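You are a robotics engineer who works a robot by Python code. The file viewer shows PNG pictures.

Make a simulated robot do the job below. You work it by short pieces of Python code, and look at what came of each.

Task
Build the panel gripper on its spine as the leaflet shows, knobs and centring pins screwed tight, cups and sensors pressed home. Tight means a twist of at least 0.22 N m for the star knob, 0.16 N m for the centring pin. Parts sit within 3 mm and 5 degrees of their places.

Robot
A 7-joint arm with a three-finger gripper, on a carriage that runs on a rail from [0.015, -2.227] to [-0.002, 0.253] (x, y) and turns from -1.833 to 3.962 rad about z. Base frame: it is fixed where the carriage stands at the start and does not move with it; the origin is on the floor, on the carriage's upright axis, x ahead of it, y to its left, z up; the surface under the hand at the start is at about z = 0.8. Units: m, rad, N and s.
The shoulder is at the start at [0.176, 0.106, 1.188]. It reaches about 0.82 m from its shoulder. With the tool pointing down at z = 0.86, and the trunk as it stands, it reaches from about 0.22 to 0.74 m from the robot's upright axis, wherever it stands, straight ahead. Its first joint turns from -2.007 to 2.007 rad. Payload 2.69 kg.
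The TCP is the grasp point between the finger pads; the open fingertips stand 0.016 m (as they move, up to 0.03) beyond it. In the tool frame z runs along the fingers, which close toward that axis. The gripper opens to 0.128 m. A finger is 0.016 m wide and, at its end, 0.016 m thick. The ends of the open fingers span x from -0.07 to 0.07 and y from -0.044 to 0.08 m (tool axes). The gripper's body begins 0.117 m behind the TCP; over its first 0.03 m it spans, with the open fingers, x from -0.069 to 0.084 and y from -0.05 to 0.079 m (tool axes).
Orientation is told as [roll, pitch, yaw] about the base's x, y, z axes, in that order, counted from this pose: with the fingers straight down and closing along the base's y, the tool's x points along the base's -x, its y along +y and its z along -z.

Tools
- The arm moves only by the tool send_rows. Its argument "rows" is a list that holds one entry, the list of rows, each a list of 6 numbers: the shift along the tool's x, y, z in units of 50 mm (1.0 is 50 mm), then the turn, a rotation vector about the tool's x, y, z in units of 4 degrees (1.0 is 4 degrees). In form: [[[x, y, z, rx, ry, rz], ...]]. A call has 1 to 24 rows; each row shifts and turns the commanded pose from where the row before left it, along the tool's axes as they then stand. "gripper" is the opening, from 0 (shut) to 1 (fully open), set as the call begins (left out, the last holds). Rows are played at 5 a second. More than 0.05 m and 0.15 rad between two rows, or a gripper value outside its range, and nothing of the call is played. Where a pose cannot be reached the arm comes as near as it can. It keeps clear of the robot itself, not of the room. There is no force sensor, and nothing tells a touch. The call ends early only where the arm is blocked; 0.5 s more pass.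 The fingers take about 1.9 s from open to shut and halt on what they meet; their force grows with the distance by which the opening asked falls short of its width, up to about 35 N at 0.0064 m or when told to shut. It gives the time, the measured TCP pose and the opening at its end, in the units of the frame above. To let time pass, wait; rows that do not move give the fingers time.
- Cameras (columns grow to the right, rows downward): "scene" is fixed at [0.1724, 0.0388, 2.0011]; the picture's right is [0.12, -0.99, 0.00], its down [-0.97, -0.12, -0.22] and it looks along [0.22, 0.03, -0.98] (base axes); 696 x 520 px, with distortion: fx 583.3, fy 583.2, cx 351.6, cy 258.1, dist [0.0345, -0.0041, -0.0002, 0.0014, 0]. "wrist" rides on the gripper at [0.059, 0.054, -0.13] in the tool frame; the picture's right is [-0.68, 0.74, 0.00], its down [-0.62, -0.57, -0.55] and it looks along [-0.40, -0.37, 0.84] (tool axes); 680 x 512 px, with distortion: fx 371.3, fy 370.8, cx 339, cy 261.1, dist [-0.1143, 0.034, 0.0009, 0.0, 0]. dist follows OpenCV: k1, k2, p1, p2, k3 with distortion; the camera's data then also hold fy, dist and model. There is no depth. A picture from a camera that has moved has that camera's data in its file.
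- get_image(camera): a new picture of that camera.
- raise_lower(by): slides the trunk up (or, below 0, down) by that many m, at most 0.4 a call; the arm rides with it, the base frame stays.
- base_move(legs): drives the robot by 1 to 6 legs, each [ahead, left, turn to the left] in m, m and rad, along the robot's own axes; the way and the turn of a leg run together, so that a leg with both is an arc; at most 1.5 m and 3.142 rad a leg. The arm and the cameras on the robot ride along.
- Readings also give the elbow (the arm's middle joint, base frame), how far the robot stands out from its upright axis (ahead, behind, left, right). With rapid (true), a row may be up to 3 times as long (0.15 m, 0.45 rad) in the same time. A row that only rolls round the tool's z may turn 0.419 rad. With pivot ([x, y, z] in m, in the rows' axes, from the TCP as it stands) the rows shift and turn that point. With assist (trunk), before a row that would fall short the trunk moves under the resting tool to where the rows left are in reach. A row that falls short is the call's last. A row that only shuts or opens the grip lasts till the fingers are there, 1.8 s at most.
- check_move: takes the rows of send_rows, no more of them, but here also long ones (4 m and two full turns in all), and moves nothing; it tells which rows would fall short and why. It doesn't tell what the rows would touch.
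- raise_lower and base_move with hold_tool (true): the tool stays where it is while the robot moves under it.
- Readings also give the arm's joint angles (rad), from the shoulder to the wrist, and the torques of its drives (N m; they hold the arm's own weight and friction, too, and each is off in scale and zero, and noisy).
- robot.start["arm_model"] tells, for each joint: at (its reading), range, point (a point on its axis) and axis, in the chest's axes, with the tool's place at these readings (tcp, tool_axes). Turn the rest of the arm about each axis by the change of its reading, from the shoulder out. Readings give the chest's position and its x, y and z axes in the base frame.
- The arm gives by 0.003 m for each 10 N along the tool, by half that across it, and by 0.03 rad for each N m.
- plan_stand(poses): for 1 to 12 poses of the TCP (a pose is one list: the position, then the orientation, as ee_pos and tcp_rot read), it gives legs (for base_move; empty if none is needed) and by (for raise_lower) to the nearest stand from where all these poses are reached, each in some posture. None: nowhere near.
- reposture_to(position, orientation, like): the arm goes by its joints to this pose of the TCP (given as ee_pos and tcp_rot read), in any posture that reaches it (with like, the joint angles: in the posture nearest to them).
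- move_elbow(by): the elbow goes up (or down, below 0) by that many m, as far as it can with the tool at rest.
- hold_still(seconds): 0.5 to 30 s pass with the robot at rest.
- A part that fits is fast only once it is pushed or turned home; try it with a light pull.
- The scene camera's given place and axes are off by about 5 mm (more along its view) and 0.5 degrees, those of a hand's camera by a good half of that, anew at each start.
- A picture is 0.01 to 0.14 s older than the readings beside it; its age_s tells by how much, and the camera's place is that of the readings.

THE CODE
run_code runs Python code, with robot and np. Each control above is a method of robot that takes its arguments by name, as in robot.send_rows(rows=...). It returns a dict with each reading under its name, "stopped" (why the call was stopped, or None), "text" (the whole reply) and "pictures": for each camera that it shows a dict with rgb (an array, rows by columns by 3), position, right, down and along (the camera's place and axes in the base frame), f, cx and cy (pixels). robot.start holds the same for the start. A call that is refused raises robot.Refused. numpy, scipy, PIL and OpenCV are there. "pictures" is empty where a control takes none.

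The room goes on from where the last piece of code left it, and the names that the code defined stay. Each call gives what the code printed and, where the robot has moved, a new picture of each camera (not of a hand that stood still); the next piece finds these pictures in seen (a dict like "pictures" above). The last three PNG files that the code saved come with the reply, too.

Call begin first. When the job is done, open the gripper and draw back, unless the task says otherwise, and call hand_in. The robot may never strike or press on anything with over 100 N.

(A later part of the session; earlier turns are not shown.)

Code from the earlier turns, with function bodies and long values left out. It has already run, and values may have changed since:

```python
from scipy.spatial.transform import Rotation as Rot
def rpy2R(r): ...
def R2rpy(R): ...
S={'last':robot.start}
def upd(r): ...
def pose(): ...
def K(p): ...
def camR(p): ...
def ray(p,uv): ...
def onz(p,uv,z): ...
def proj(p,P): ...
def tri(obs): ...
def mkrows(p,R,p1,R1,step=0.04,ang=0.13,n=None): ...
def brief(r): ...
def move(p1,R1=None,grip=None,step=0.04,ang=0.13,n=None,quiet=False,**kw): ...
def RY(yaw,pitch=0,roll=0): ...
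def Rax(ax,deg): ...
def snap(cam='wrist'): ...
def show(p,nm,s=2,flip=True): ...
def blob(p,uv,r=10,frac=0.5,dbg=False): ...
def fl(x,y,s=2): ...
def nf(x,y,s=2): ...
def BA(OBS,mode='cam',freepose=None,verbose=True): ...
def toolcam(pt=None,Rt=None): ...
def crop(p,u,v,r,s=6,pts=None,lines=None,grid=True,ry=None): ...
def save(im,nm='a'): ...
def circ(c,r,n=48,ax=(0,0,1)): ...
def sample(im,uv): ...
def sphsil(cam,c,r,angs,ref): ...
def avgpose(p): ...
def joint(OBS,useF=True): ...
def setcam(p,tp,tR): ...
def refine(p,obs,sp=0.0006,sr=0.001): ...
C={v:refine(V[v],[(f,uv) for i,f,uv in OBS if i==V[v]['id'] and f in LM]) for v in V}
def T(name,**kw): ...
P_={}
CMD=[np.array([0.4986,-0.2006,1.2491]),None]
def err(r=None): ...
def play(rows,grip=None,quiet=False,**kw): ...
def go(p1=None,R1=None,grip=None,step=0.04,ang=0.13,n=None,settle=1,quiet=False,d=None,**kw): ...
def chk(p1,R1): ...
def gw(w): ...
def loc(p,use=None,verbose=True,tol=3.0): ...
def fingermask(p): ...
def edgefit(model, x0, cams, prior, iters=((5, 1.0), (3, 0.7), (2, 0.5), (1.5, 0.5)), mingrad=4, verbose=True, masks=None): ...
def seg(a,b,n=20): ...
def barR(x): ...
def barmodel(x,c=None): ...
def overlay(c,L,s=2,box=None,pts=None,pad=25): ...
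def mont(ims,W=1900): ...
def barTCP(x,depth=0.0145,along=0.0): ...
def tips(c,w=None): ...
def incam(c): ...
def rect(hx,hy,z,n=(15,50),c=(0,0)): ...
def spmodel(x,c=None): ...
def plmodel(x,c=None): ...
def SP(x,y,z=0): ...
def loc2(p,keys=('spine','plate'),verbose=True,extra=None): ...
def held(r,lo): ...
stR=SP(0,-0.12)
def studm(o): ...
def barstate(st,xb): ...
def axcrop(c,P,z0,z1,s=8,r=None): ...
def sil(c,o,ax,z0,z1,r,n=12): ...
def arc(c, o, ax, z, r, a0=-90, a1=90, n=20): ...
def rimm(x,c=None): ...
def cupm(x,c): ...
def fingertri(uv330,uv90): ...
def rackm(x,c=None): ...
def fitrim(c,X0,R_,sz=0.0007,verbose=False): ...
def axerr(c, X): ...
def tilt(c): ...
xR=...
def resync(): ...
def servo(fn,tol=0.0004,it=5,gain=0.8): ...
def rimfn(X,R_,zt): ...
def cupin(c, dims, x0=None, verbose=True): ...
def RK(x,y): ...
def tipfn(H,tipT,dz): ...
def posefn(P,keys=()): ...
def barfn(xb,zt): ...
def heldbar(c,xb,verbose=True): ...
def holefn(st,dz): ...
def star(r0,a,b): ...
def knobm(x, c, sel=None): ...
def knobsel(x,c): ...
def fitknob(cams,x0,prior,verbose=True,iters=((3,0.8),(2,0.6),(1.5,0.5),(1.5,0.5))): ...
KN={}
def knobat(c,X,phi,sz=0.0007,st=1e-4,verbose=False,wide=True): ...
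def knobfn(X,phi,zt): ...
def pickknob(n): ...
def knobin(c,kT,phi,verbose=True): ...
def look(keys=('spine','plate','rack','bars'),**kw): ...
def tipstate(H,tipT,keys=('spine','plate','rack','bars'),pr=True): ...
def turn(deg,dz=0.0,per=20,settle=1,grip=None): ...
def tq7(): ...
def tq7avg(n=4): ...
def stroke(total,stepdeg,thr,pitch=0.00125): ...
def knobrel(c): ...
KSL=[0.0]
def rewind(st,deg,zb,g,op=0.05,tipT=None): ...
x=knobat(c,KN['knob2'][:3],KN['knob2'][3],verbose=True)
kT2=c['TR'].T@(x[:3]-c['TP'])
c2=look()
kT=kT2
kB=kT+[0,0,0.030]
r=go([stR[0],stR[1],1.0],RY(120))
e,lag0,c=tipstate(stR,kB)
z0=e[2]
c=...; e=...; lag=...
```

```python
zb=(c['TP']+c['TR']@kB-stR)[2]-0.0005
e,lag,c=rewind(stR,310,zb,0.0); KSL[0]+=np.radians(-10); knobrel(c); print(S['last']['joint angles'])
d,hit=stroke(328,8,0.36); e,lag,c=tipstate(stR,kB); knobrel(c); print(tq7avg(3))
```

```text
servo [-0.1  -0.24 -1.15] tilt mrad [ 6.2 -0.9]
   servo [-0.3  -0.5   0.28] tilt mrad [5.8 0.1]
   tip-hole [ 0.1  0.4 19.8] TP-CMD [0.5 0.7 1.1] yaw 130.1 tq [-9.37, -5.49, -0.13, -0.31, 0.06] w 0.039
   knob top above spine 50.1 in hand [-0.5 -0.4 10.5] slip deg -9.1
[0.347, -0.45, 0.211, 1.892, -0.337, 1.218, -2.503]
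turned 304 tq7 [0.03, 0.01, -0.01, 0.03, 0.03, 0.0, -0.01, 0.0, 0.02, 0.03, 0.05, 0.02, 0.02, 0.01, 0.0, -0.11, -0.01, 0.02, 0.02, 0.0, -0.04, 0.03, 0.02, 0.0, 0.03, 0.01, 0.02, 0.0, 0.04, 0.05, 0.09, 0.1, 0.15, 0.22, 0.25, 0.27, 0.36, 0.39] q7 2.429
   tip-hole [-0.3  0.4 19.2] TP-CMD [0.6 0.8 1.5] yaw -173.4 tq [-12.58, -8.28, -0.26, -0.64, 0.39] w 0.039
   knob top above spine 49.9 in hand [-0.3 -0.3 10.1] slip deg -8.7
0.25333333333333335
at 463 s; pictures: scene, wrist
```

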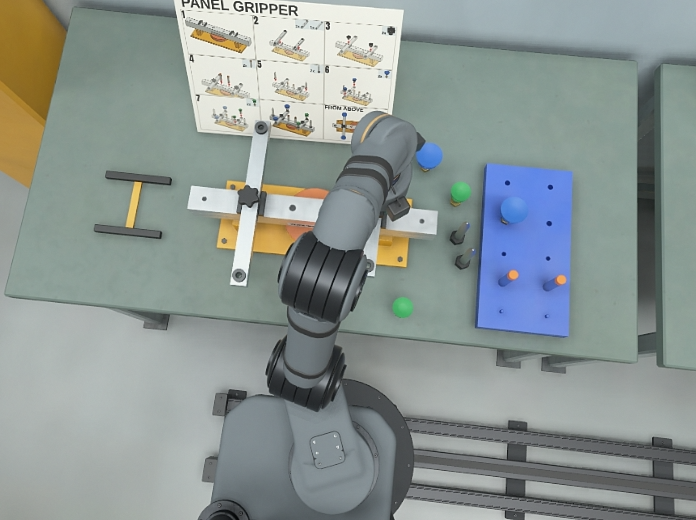

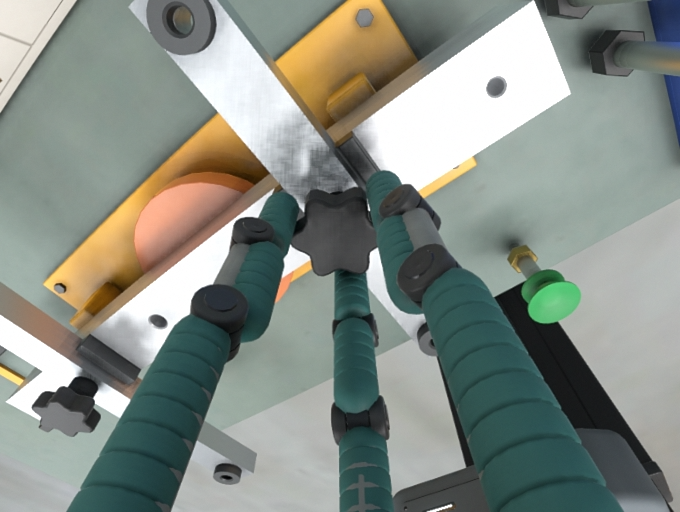

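```python
go(grip=gw(0.052),settle=2,quiet=True); go(d=[0,0,0.06],step=0.015,quiet=True)
go([0.49,-0.08,1.04],RY(-90),quiet=True); go([0.44,-0.25,1.02],RY(-30),grip=gw(0.05)); C['T1']=look()
def sensm(x,c):
    o=x[:3]; ax=np.array([x[3],x[4],1]); ax/=np.linalg.norm(ax)
    return [arc(c,o,ax,-0.0006,x[5],100,260,24)]+sil(c,o,ax,-0.075,-0.002,x[5],24)+[arc(c,o,ax,-x[6],x[5],-70,70,14)]
SE={}
ims=[]
for n in ('sens1','sens2'):
    cams=[C[k] for k in ('K1','K2','K3','D','E','H','T1')]
    SE[n]=edgefit(sensm,np.r_[P_[n],0,0,0.009,0.0815],cams,[.002]*3+[.01]*2+[.002]*2)
    ims+=[overlay(C[k],sensm(SE[n],C[k]),5,pad=12) for k in ('K2','K3','T1')]
save(mont(ims))
```

```text
t 471.7 pos [ 0.4413 -0.2498  1.0244] rpy [ -0.1   0.  -29.7] grip 0.0505 err mm [1.3 0.2 4.4] mrad [-1.  0.  6.] q [0.557, 0.157, 0.209, 1.63, -0.456, 1.548, -0.649]
loc2 230 dev [ 0.1 -0.1 -1.   0.2  0.1 -0.9] TP [ 0.4418 -0.2505  1.0237] TP-CMD [ 1.8 -0.5  3.7] rot [-1.2  0.6  4.7]
fit [ 0.4318 -0.2499  0.9141 -0.0016  0.0005  0.0089  0.083 ] sd [0.0001 0.0001 0.0001 0.0011 0.0012 0.     0.0003] n 562 med px 0.10762948390974303
fit [ 0.4325 -0.3397  0.9143 -0.0026  0.0023  0.0088  0.0831] sd [0.0001 0.0001 0.0001 0.0012 0.0016 0.     0.0002] n 601 med px 0.10482876177429662
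at 472 s; pictures: scene, wrist, a.png
```

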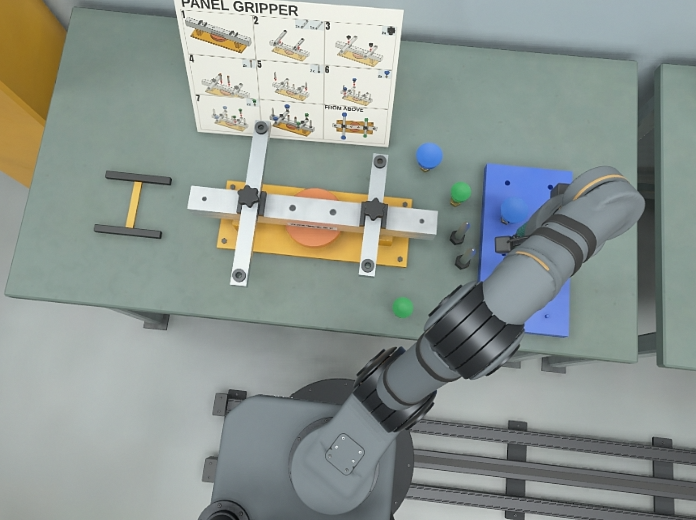

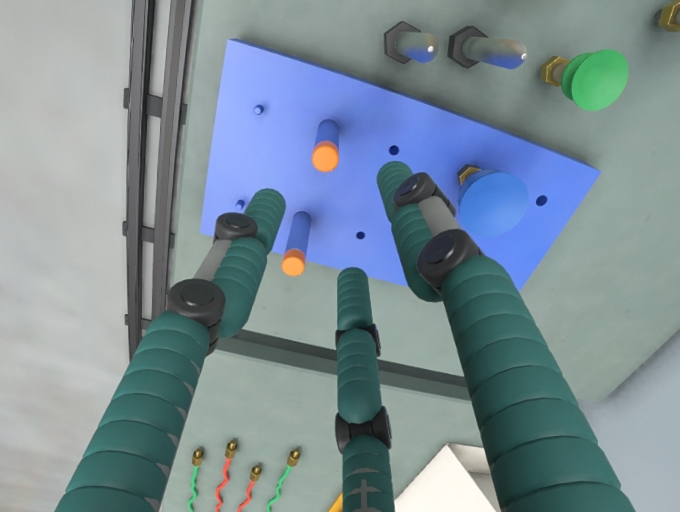

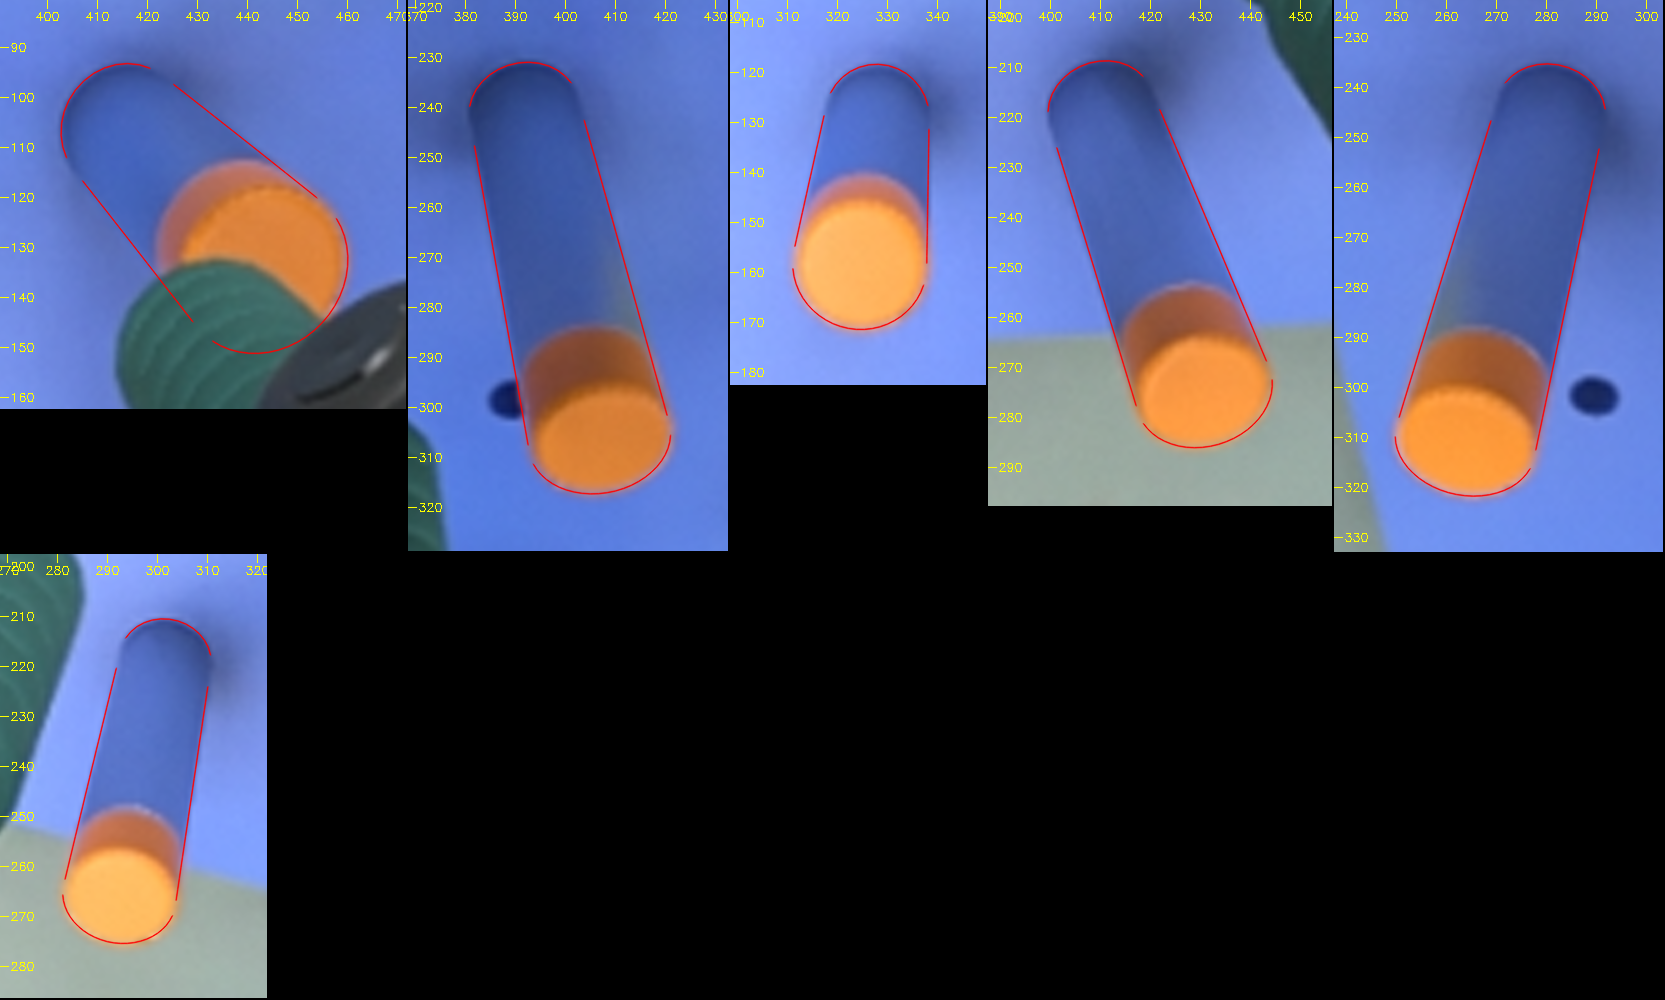

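```python
CMD[0]=CMD[0]+np.array([0.001,0,0.0025]); CMD[1]=Rot.from_rotvec([0,0,0.004]).as_matrix()@CMD[1]
GC=np.array([-0.0004,-0.0004,0])
def sensat(c,X,sz=0.0007,st=0.003,verbose=False):
    return edgefit(sensm,np.r_[X,0,0,0.00885,0.083],[c],[.002,.002,sz,st,st,1e-6,1e-6],verbose=verbose)
def sensfn(X,zt):
    def fn():
        c=look(verbose=False); x=sensat(c,X); e,z=axerr(c,x[:3]-c['TR']@GC); e[2]=zt-z; return e,c
    return fn
def picksens(n,yaw=-30):
    X=SE[n][:3]
    go([X[0],X[1],1.0],RY(yaw),grip=gw(0.034),quiet=True)
    go(X+[0,0,0.040],step=0.015,quiet=True); c=servo(sensfn(X,0.040),tol=0.001,it=3)
    go(d=[0,0,-0.044],step=0.008,quiet=True); c0=servo(sensfn(X,-0.004),tol=0.0006,it=4,gain=0.6)
    go(grip=gw(0.022),quiet=True); r=go(grip=0,settle=2); c=look(); x=sensat(c,X,verbose=True)
    return c0,c,x
c0,c,x=picksens('sens1'); sT=c['TR'].T@(x[:3]-c['TP']); print(sT)
r=go(d=[0,0,0.025],step=0.003); held(r,0.012)
r=go(d=[0,0,0.03],step=0.006); held(r,0.012); c2=look()
save(np.hstack([crop(cc,340,215,60,5,ry=90) for cc in (c0,c,c2)]))
```

```text
servo [-0.64  0.08 -0.8 ] tilt mrad [-1.9  0.1]
   servo [-1.07  0.58 -0.27] tilt mrad [-1.6  0.4]
   servo [ 0.11 -0.45 -0.49] tilt mrad [-0.6 -1. ]
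t 478.0 pos [ 0.4314 -0.2484  0.9102] rpy [ -0.1   0.  -30.1] grip 0.0174 err mm [0.2 1.1 0.2] mrad [-1.  1. -2.] q [0.515, 0.236, 0.323, 1.977, -0.264, 0.983, -0.483]
loc2 234 dev [-0.2  0.2 -1.1 -0.5 -0.2  0.3] TP [ 0.4318 -0.2492  0.9104] TP-CMD [0.7 0.4 0.4] rot [-1.   1.2 -3.6]
fit [ 0.4322 -0.2504  0.9118  0.0008  0.0038  0.0089  0.083 ] sd [0.0003 0.001  0.0014 0.0024 0.0069 0.     0.    ] n 44 med px 0.12654067585442486
[-0.0009 -0.0009 -0.0015]
t 480.1 pos [ 0.4314 -0.249   0.9373] rpy [ -0.1   0.  -30.1] grip 0.0174 err mm [0.2 0.5 2.3] mrad [-1.  1. -2.] q [0.525, 0.222, 0.278, 1.918, -0.302, 1.107, -0.518]
t 481.5 pos [ 0.431  -0.2484  0.9667] rpy [ -0.1   0.1 -30.1] grip 0.0174 err mm [-0.2  1.1  1.7] mrad [ 0.  2. -2.] q [0.536, 0.204, 0.232, 1.848, -0.347, 1.248, -0.559]
loc2 235 dev [-0.4 -1.3 -0.3  0.2 -0.5 -0. ] TP [ 0.4319 -0.2496  0.9664] TP-CMD [ 0.8 -0.   1.4] rot [-0.9  1.2 -3.2]
at 482 s; pictures: scene, wrist, a.png
```

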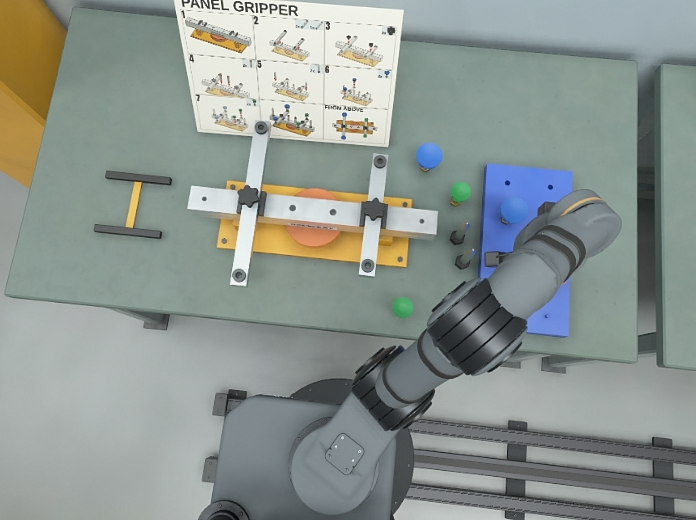

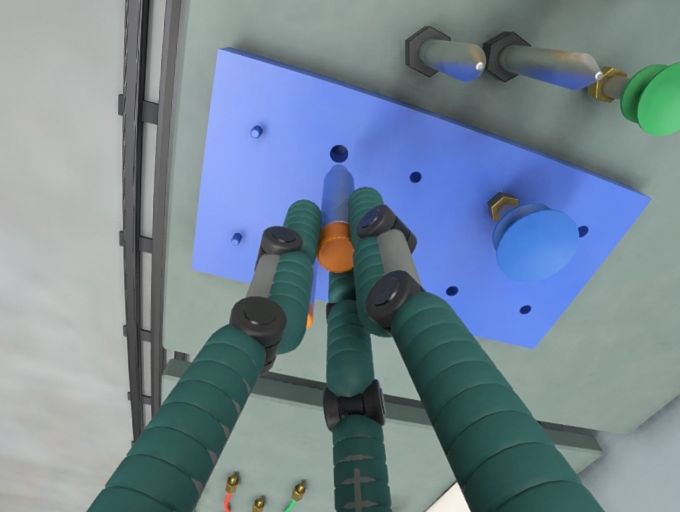

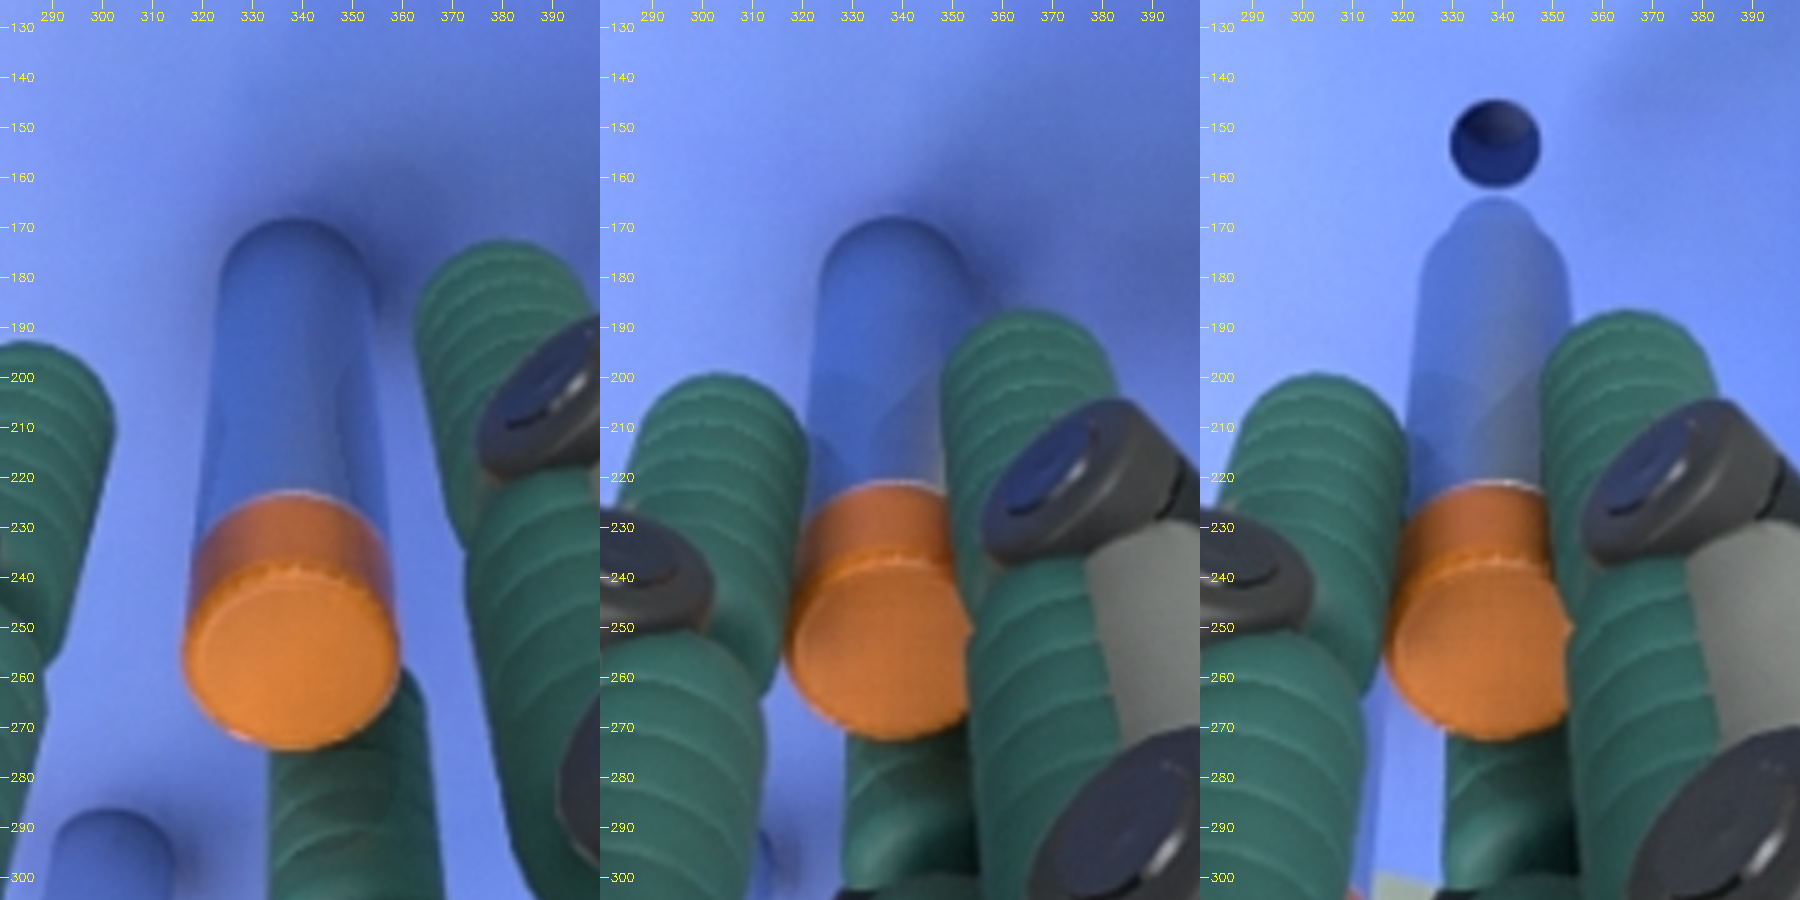

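```python
def sensin(c,zs,verbose=True,stem=True):
    # x: shoulder centre x,y ; top centre x,y ; top z ; stem length
    def m(x,cc):
        b=np.array([x[0],x[1],zs]); t=np.array([x[2],x[3],x[4]]); ax=(t-b)/np.linalg.norm(t-b)
        L=[arc(cc,t,ax,-0.0006,0.00885,130,250,20),arc(cc,b,ax,0,0.00885,45,85,6),arc(cc,b,ax,0,0.00885,-85,-45,6)]+sil(cc,b,ax,0.002,0.030,0.00885,14)
        L+=[arc(cc,b,ax,-x[5],0.0058,-55,55,12)] if stem else [arc(cc,b,ax,0,0.00885,-45,45,10)]
        return L
    t=incam(c); x=edgefit(m,[-0.0004,-0.0004,-0.0004,-0.0004,zs-0.083,0.019],[t],[.001]*4+[.001,.005],verbose=verbose,mingrad=2)
    return x,m(x,t)
zs=c['TP'][2]-xR[2]; print(zs, c['TR'].T@(RK(-0.0801,0.045)-c['TP']))
sensin(c,zs,stem=False); x,L=sensin(c2,zs); save(overlay(incam(c2),L,8,pad=15))
```

```text
0.07909900129111003 [-0.0005 -0.0006  0.0791]
fit [-0.0005 -0.0005 -0.0001  0.0001 -0.0033  0.019 ] sd [0.0001 0.0001 0.0007 0.0006 0.0012 0.005 ] n 56 med px 0.12074744709344791
fit [-0.0005 -0.0004  0.0001  0.0002 -0.0035  0.0196] sd [0.0001 0.0001 0.0006 0.0006 0.0011 0.0013] n 48 med px 0.10602269291473501
at 482 s; pictures: a.png
```

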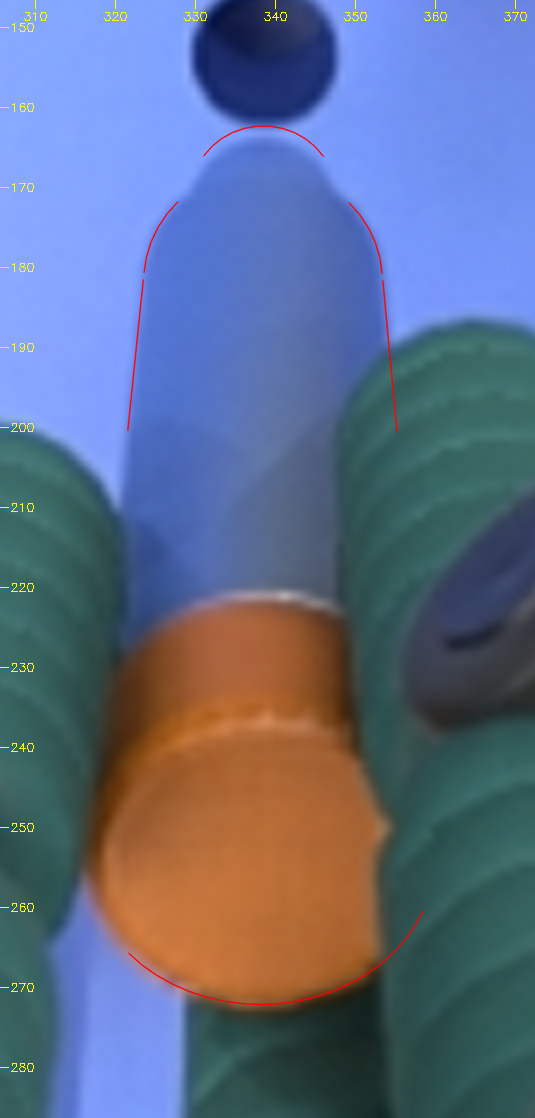

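```python
sB=np.array([-0.0005,-0.00045,zs])
H=SP(0,0.04)
r=go(np.r_[CMD[0][:2],1.08],step=0.012,quiet=True); held(r,0.012)
r=go([H[0],H[1],1.08],RY(-30),step=0.02,quiet=True); held(r,0.012)
go(H+[0,0,0.026]-CMD[1]@sB,step=0.01); c=servo(tipfn(H,sB,0.021),tol=0.0004,gain=0.7,it=6)
save(crop(c,340,200,60,6))
def descend(H,tipT,n,dz=0.0015,thr=1.8,lag0=None):
    if lag0 is None: e,lag0,c=tipstate(H,tipT)
    for i in range(n):
        go(d=[0,0,-dz],quiet=True); e,lag,c=tipstate(H,tipT)
        if lag[2]-lag0[2]>thr: break
    return e,lag,c,lag0
e,lag,c,lag0=descend(H,sB,12)
```

```text
t 491.2 pos [0.5181 0.1888 1.0087] rpy [ -0.1   0.1 -30.1] grip 0.0174 err mm [-0.3  2.5  0.8] mrad [ 0.  2. -2.] q [-0.284, -0.016, 0.201, 1.709, -0.422, 1.464, 0.405]
   servo [ 0.05 -1.05 -5.33] tilt mrad [-0.3 -0.8]
   servo [ 0.3   0.64 -1.7 ] tilt mrad [ 0.6 -1. ]
   servo [ 0.27 -0.35 -1.34] tilt mrad [ 0.4 -1.3]
   servo [-0.69 -0.44  0.35] tilt mrad [-0.8 -1.3]
   servo [ 0.03 -0.16  0.33] tilt mrad [ 0.4 -0.8]
   tip-hole [-0.   0.2 20.7] TP-CMD [0.  1.1 0.3] yaw -30.1 tq [-9.69, -5.77, -0.06, -0.33, 0.0] w 0.0174
   tip-hole [-0.2  0.3 19.3] TP-CMD [-0.1  1.2  0.5] yaw -30.1 tq [-9.94, -5.54, 0.03, -0.34, 0.0] w 0.0174
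   tip-hole [-0.2  0.3 18.1] TP-CMD [-0.1  1.2  0.7] yaw -30.1 tq [-9.74, -5.7, 0.0, -0.32, -0.02] w 0.0174
   tip-hole [-0.1  0.4 16.6] TP-CMD [-0.1  1.3  0.7] yaw -30.1 tq [-9.7, -5.69, 0.01, -0.34, -0.04] w 0.0174
   tip-hole [-0.1  0.3 15.3] TP-CMD [-0.1  1.2  0.9] yaw -30.1 tq [-9.65, -5.66, 0.0, -0.38, -0.04] w 0.0174
   tip-hole [-0.2 -0.1 13.7] TP-CMD [-0.1  0.7  0.8] yaw -30.1 tq [-9.22, -6.01, -0.12, -0.37, -0.01] w 0.0174
   tip-hole [-0.   0.1 12.1] TP-CMD [-0.   1.   0.7] yaw -30.1 tq [-9.69, -5.56, -0.01, -0.37, -0.04] w 0.0174
   tip-hole [ 0.   0.1 10.7] TP-CMD [0.  1.1 0.8] yaw -30.1 tq [-9.18, -5.74, 0.0, -0.49, 0.03] w 0.0174
   tip-hole [0.  0.2 9.1] TP-CMD [0.  1.1 0.8] yaw -30.1 tq [-9.48, -5.35, 0.04, -0.51, -0.01] w 0.0174
   tip-hole [-0.1  0.1  6.4] TP-CMD [ 0.   1.1 -0.4] yaw -30.1 tq [-9.51, -5.95, 0.0, -0.33, -0.06] w 0.0174
   tip-hole [0.1 0.1 5.2] TP-CMD [ 0.1  1.  -0.2] yaw -30.1 tq [-9.58, -5.53, 0.02, -0.37, 0.0] w 0.0174
   tip-hole [0.1 0.  3.9] TP-CMD [ 0.  1. -0.] yaw -30.1 tq [-9.35, -6.1, -0.05, -0.26, -0.06] w 0.0174
   tip-hole [0.1 0.1 2.6] TP-CMD [0.1 1.  0.2] yaw -30.1 tq [-9.44, -6.1, -0.09, -0.29, 0.0] w 0.0174
at 500 s; pictures: scene, wrist, a.png
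```

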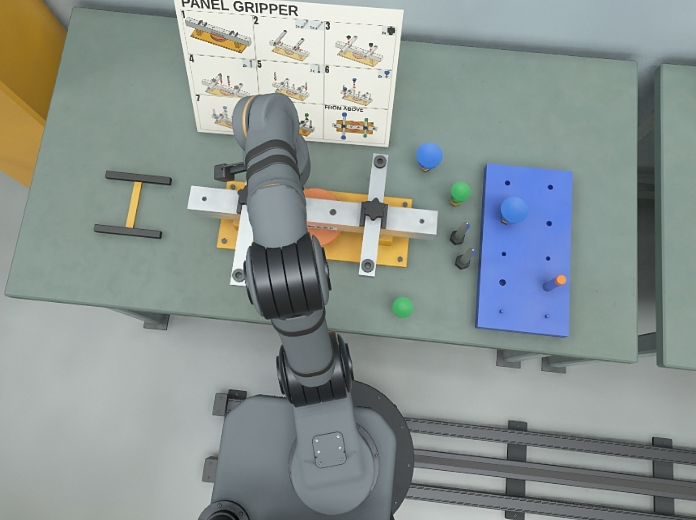

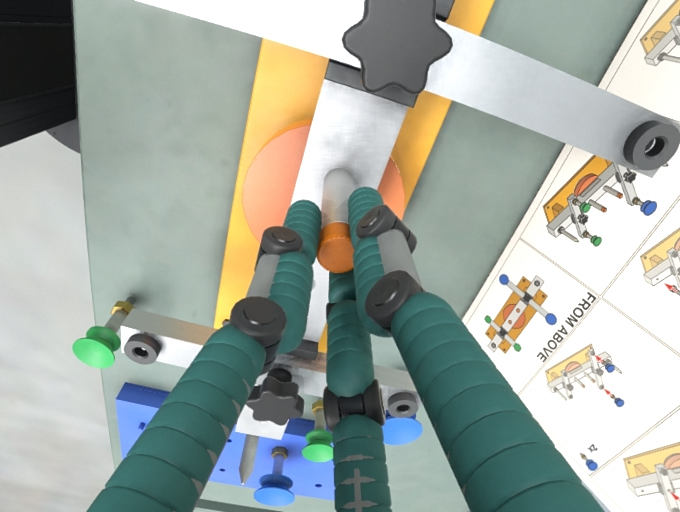

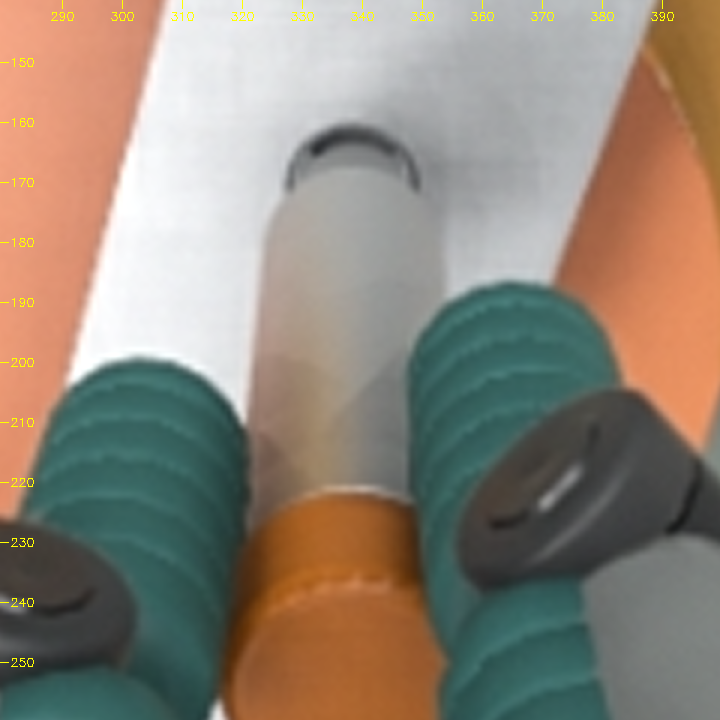

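```python
cpre=c
e,lag,c,lag0=descend(H,sB,9,thr=9,lag0=lag0)
save(np.hstack([crop(cc,340,215,60,5,ry=90) for cc in (cpre,c)]))
```

```text
tip-hole [0.1 0.  1.3] TP-CMD [0.1 1.  0.4] yaw -30.1 tq [-9.4, -5.97, -0.12, -0.26, -0.06] w 0.0174
   tip-hole [ 0.  -0.5  0.1] TP-CMD [0.2 0.3 0.7] yaw -30.1 tq [-10.19, -6.06, 0.33, -0.56, 0.0] w 0.0174
   tip-hole [ 0.  -0.5 -0. ] TP-CMD [0.1 0.3 2.1] yaw -30.1 tq [-8.29, -5.57, 0.02, -0.19, -0.06] w 0.0174
   tip-hole [ 0.  -0.5  0. ] TP-CMD [0.1 0.3 3.6] yaw -30.1 tq [-7.23, -4.33, 0.36, -0.19, -0.04] w 0.0174
   tip-hole [ 0.  -0.5  0. ] TP-CMD [0.  0.3 5.1] yaw -30.1 tq [-4.97, -2.91, 0.54, -0.39, 0.0] w 0.0174
   tip-hole [ 0.1 -0.5  0.1] TP-CMD [-0.   0.3  6.7] yaw -30.3 tq [-4.71, -2.63, 0.08, -0.23, -0.01] w 0.0174
   tip-hole [ 0.2 -0.5  0.1] TP-CMD [0.1 0.3 8.2] yaw -30.3 tq [-4.23, -2.03, 0.44, -0.34, -0.06] w 0.0174
   tip-hole [ 0.3 -0.6  0. ] TP-CMD [-0.   0.3  9.6] yaw -30.2 tq [-2.82, -1.02, 0.39, -0.41, 0.0] w 0.0174
at 504 s; pictures: scene, wrist, a.png
```

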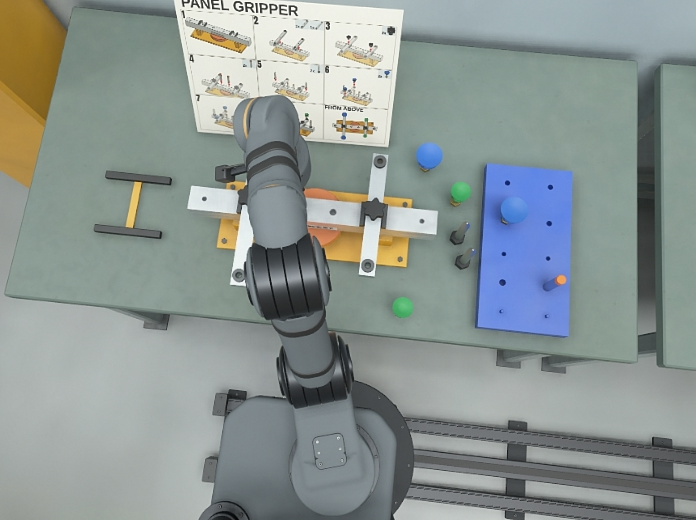

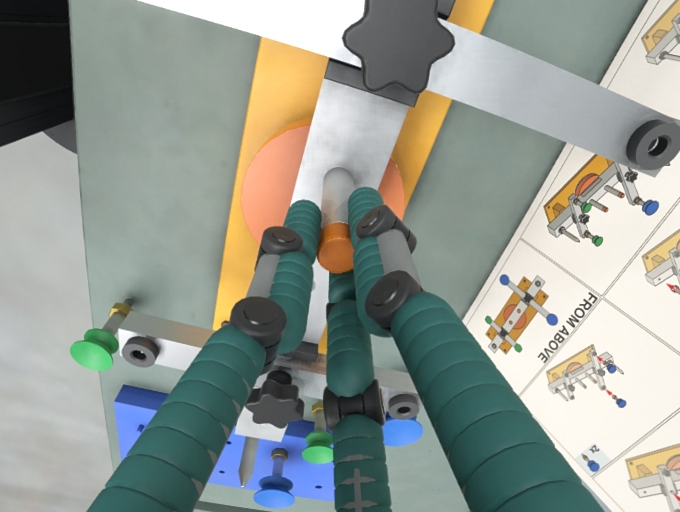

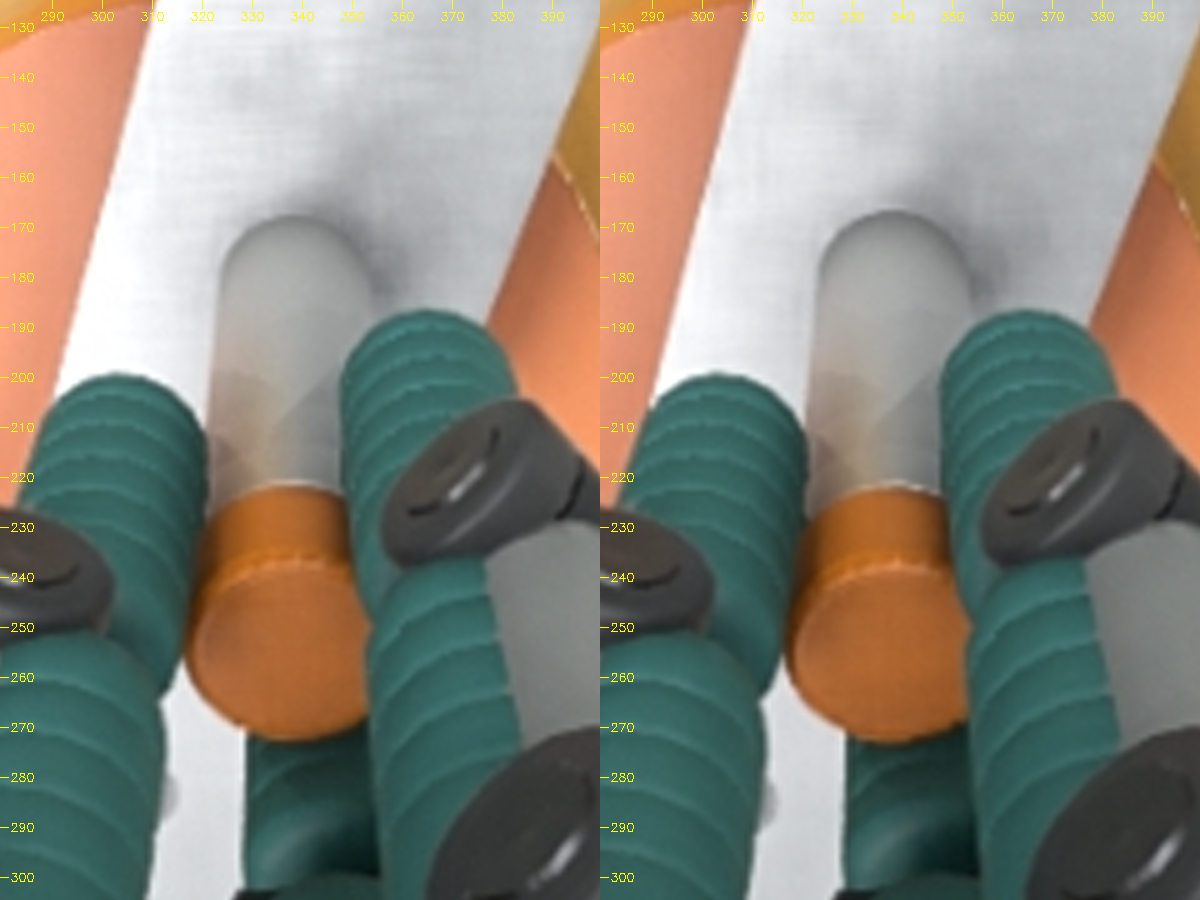

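```python
go(d=[0,0,(lag[2]-0.5)/1000],step=0.003,quiet=True); e,lag,c=tipstate(H,sB)
go(d=[0,0,0.0015],quiet=True); e,lag,c=tipstate(H,sB)
go(d=[0,0,0.0015],quiet=True); e,lag,c=tipstate(H,sB)
```

```text
tip-hole [ 0.3 -0.6  0. ] TP-CMD [0.1 0.3 0.5] yaw -30.2 tq [-9.6, -5.74, 0.15, -0.34, -0.03] w 0.0174
   tip-hole [ 0.3 -0.6 -0. ] TP-CMD [ 0.1  0.3 -1. ] yaw -30.2 tq [-10.06, -6.94, 0.25, -0.22, -0.04] w 0.0174
   tip-hole [ 0.1 -0.4  3.4] TP-CMD [-0.1  0.9  0.9] yaw -30.1 tq [-9.76, -5.89, 0.43, -0.04, -0.07] w 0.0174
at 507 s; pictures: scene, wrist
```

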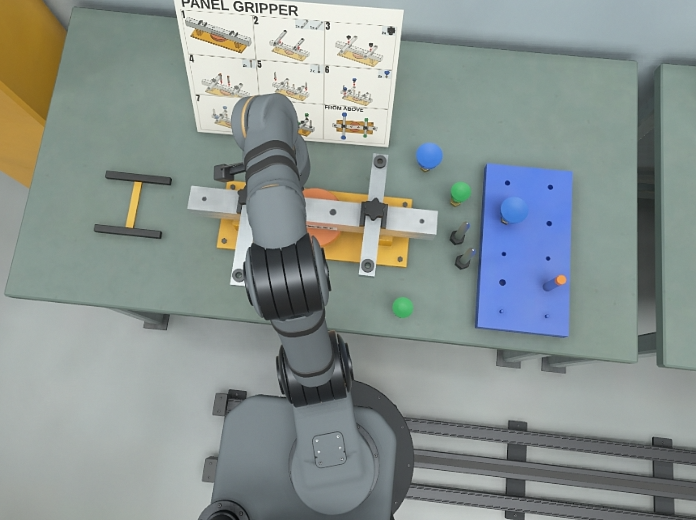

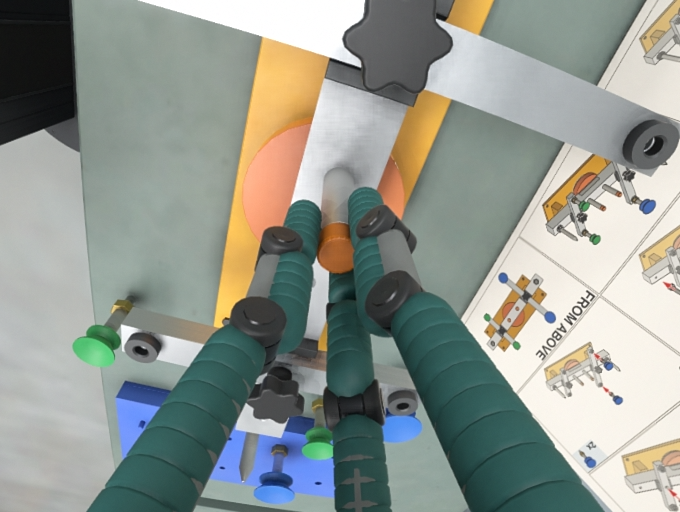

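```python
def st2(H,tipT,zs):
    e,lag,c=tipstate(H,tipT,pr=False); x,L=sensin(c,zs,False,stem=False); b=(c['TP']+c['TR']@[x[0],x[1],zs]-H)*1000
    print('  e',e.round(2),'lag',lag.round(1),'base in hand',(x[:2]*1000).round(2),'base world',b[:2].round(2),'tq',S['last']['joint torques'][2:7]); return e,lag,c
e,lag,c=st2(H,sB,zs)
for i in range(7):
    go(d=[0,0,-0.0007],quiet=True); e,lag,c=st2(H,sB,zs)
for i in range(7):
    go(d=[0,0,-0.002],quiet=True); e,lag,c=st2(H,sB,zs)
    if lag[2]>14: break
```

```text
e [ 0.14 -0.34  3.37] lag [-0.1  0.9  0.9] base in hand [ 0.15 -0.25] base world [-0.32  0.16] tq [-9.76, -5.89, 0.43, -0.04, -0.07]
  e [ 0.16 -0.35  2.45] lag [0.1 0.9 0.6] base in hand [ 0.22 -0.14] base world [-0.31  0.28] tq [-9.42, -5.85, 0.38, -0.02, 0.0]
  e [ 0.17 -0.36  2.34] lag [0.1 1.  1.2] base in hand [ 0.19 -0.12] base world [-0.26  0.27] tq [-9.47, -5.88, 0.58, -0.1, -0.01]
  e [ 0.16 -0.34  1.36] lag [0.1 0.8 1. ] base in hand [ 0.16 -0.13] base world [-0.24  0.28] tq [-9.57, -5.46, 0.4, -0.25, -0.07]
  e [ 0.13 -0.35  1.17] lag [0.1 0.8 1.5] base in hand [ 0.15 -0.12] base world [-0.27  0.26] tq [-9.5, -5.86, 0.24, -0.18, -0.06]
  e [ 0.15 -0.63  0.07] lag [0.1 0.4 1.1] base in hand [ 0.08 -0.03] base world [-0.15  0.03] tq [-9.74, -6.16, 0.38, -0.7, -0.01]
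  e [ 0.17 -0.64 -0.01] lag [0.1 0.4 1.7] base in hand [ 0.1  -0.04] base world [-0.14  0.02] tq [-9.34, -6.23, 0.23, -0.29, -0.01]
  e [ 0.13 -0.64 -0.01] lag [0.1 0.4 2.4] base in hand [ 0.1  -0.04] base world [-0.19  0.02] tq [-9.21, -5.24, 0.56, -0.4, -0.08]
  e [ 0.16 -0.68  0.03] lag [0.  0.3 4.4] base in hand [ 0.11 -0.02] base world [-0.15  0.  ] tq [-6.97, -3.51, 0.49, 0.02, 0.0]
  e [ 0.2  -0.64  0.01] lag [-0.   0.3  6.4] base in hand [ 0.14 -0.04] base world [-0.15  0.04] tq [-5.45, -2.39, 0.52, 0.05, 0.01]
  e [ 0.18 -0.64  0.01] lag [-0.1  0.4  8.4] base in hand [ 0.14 -0.08] base world [-0.19  0.  ] tq [-5.04, -2.47, 0.57, -0.33, -0.05]
  e [ 0.21 -0.63 -0.02] lag [-0.1  0.3 10.4] base in hand [ 0.16 -0.02] base world [-0.14  0.07] tq [-3.43, -1.51, 0.28, -0.23, 0.0]
  e [ 0.38 -0.51  0.01] lag [-0.1  0.3 12.4] base in hand [ 0.26 -0.21] base world [-0.15  0.08] tq [-0.85, 0.11, 0.18, -0.35, -0.05]
  e [ 0.48 -0.51 -0.01] lag [-0.1  0.3 14.4] base in hand [ 0.29 -0.29] base world [-0.12  0.03] tq [0.7, 1.22, 0.34, -0.47, -0.02]
at 513 s; pictures: scene, wrist
```

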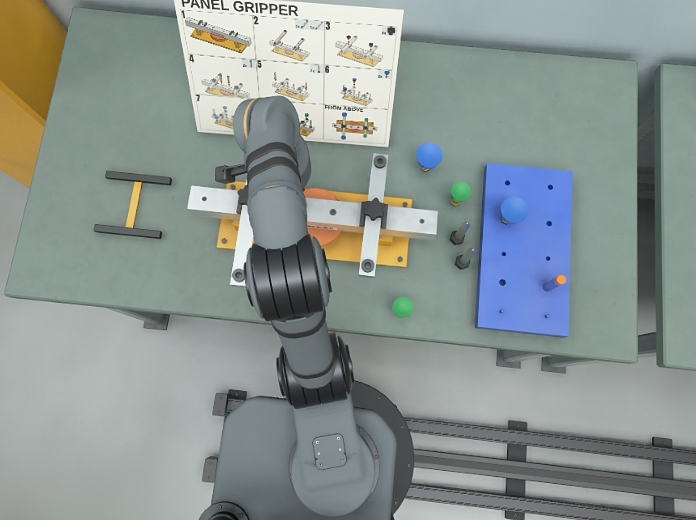

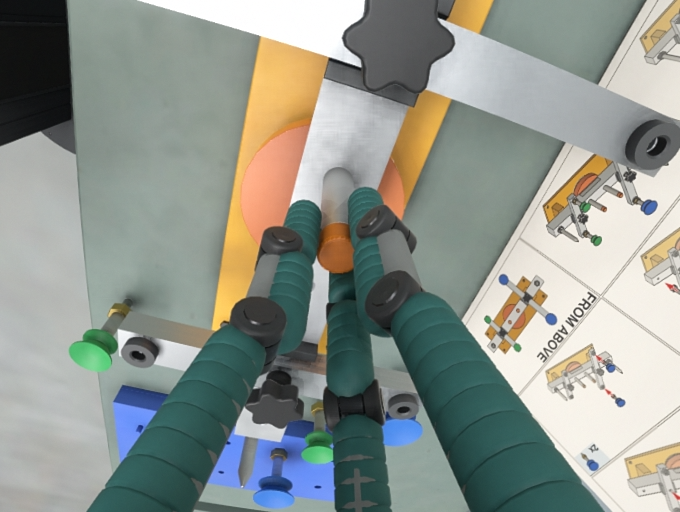

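```python
go(d=[0,0,(lag[2]-0.8)/1000],step=0.003,quiet=True); e,lag,c=st2(H,sB,zs)
for i in range(10):
    go(d=[0,0,0.0005],quiet=True); e,lag,c=st2(H,sB,zs)
    if e[2]>0.6: break
```

```text
e [ 0.5  -0.53 -0.09] lag [-0.   0.3  0.7] base in hand [ 0.3  -0.31] base world [-0.13 -0.  ] tq [-8.95, -5.62, 0.42, 0.41, -0.02]
  e [ 0.44 -0.51 -0.01] lag [-0.   0.3  0.3] base in hand [ 0.26 -0.27] base world [-0.13  0.02] tq [-9.73, -5.91, 0.24, 0.45, -0.04]
  e [ 0.44 -0.53  0.  ] lag [ 0.   0.3 -0.2] base in hand [ 0.27 -0.27] base world [-0.13  0.01] tq [-10.1, -5.59, 0.24, 0.35, -0.06]
  e [ 0.33 -0.55 -0.04] lag [ 0.1  0.4 -0.7] base in hand [ 0.2  -0.19] base world [-0.14  0.02] tq [-11.14, -7.32, 0.37, -0.28, 0.0]
  e [ 0.28 -0.57 -0.01] lag [ 0.1  0.3 -1.2] base in hand [ 0.18 -0.21] base world [-0.18 -0.02] tq [-11.34, -7.34, 0.53, -0.24, -0.04]
  e [ 0.23 -0.28  3.19] lag [0.1 1.1 1.5] base in hand [ 0.17 -0.33] base world [-0.29  0.16] tq [-9.36, -6.09, 0.47, -0.03, -0.08]
at 517 s; pictures: scene, wrist
```

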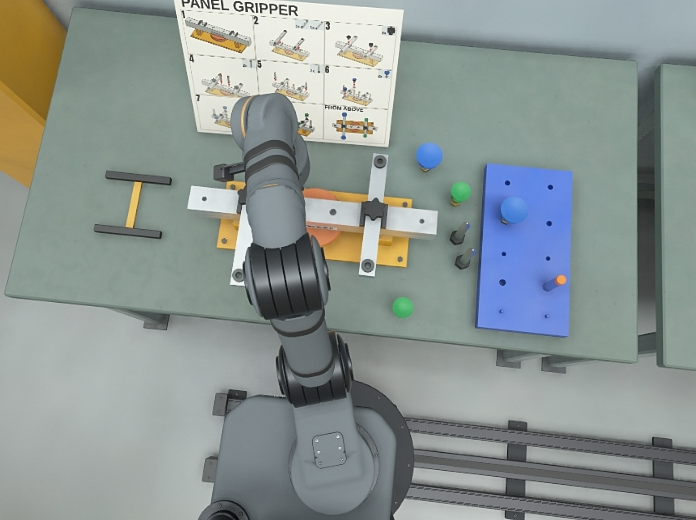

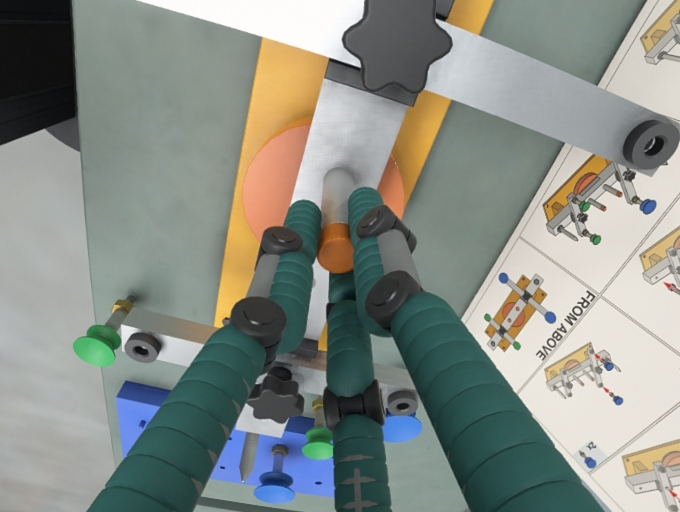

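```python
def presshome(H,tipT,lagfree,upto=7.0,pull=1.2):
    e,lag,c=tipstate(H,tipT)
    for i in range(12):
        go(d=[0,0,-0.002],step=0.001,quiet=True); e,lag,c=tipstate(H,tipT)
        if lag[2]-lagfree>upto: break
    z0=e[2]
    go(d=[0,0,(lag[2]-lagfree-0.5)/1000],step=0.002,quiet=True)
    go(d=[0,0,(pull+0.5)/1000],step=0.0006,quiet=True); e,lag,c=tipstate(H,tipT)
    ok=e[2]-z0<0.4; print('seat z',z0,'held under pull',ok)
    go(d=[0,0,-(pull+2.5)/1000],step=0.001,quiet=True); e,lag,c=tipstate(H,tipT)
    return ok,z0,c
ok,z0,c=presshome(H,sB,0.7)
if ok:
    go(grip=gw(0.034),settle=2,quiet=True); go(d=[0,0,0.05],step=0.008,quiet=True); go(d=[0,0,0.04],step=0.015); c=look()
    x=sensat(c,H+[0,0,0.083],sz=0.002,st=0.02,verbose=True); print(x[:3]-H)
```

```text
tip-hole [ 0.2 -0.3  3.1] TP-CMD [0.1 1.1 1.5] yaw -30.1 tq [-9.36, -6.09, 0.47, -0.03, -0.08] w 0.0174
   tip-hole [ 0.2 -0.3  0.9] TP-CMD [0.3 0.8 1.2] yaw -30.3 tq [-9.85, -5.67, 0.3, -0.34, -0.02] w 0.0174
   tip-hole [ 0.1 -0.6 -0.1] TP-CMD [0.  0.4 2.3] yaw -30.3 tq [-8.14, -5.59, 0.59, -0.13, -0.08] w 0.0174
   tip-hole [ 0.2 -0.7 -0.1] TP-CMD [0.1 0.4 4.3] yaw -30.3 tq [-7.37, -4.27, 0.58, -0.29, -0.03] w 0.0174
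   tip-hole [ 0.2 -0.7 -0.1] TP-CMD [0.1 0.4 6.3] yaw -30.3 tq [-5.69, -3.32, 0.57, -0.26, -0.06] w 0.0174
   tip-hole [ 0.2 -0.7 -0. ] TP-CMD [-0.   0.4  8.3] yaw -30.2 tq [-4.18, -1.97, 0.57, -0.28, -0.03] w 0.0174
   tip-hole [ 0.2 -0.7 -0.1] TP-CMD [ 0.1  0.4 -0.5] yaw -30.2 tq [-10.06, -6.66, 0.57, -0.13, -0.06] w 0.0174
seat z -0.047332010797762614 held under pull True
   tip-hole [ 0.2 -0.7 -0.1] TP-CMD [0.1 0.4 3.2] yaw -30.2 tq [-8.19, -5.05, 0.64, -0.17, -0.06] w 0.0174
t 527.7 pos [0.5187 0.188  1.0703] rpy [ -0.1  -0.2 -30.2] grip 0.0337 err mm [0.4 2.5 1.7] mrad [-3. -3. -3.] q [-0.269, -0.044, 0.182, 1.471, -0.562, 1.794, 0.279]
loc2 293 dev [-0.5 -1.1  2.  -0.8 -1.  -0.8] TP [0.5179 0.1872 1.0701] TP-CMD [-0.5  1.7  1.4] rot [-2.4 -4.  -2.4]
fit [ 0.5182  0.1867  0.9884 -0.0029  0.0052  0.0089  0.083 ] sd [0.0002 0.0006 0.0013 0.0022 0.0038 0.     0.    ] n 86 med px 0.10614915085321722
[-0.0004  0.001   0.0856]
at 528 s; pictures: scene, wrist
```

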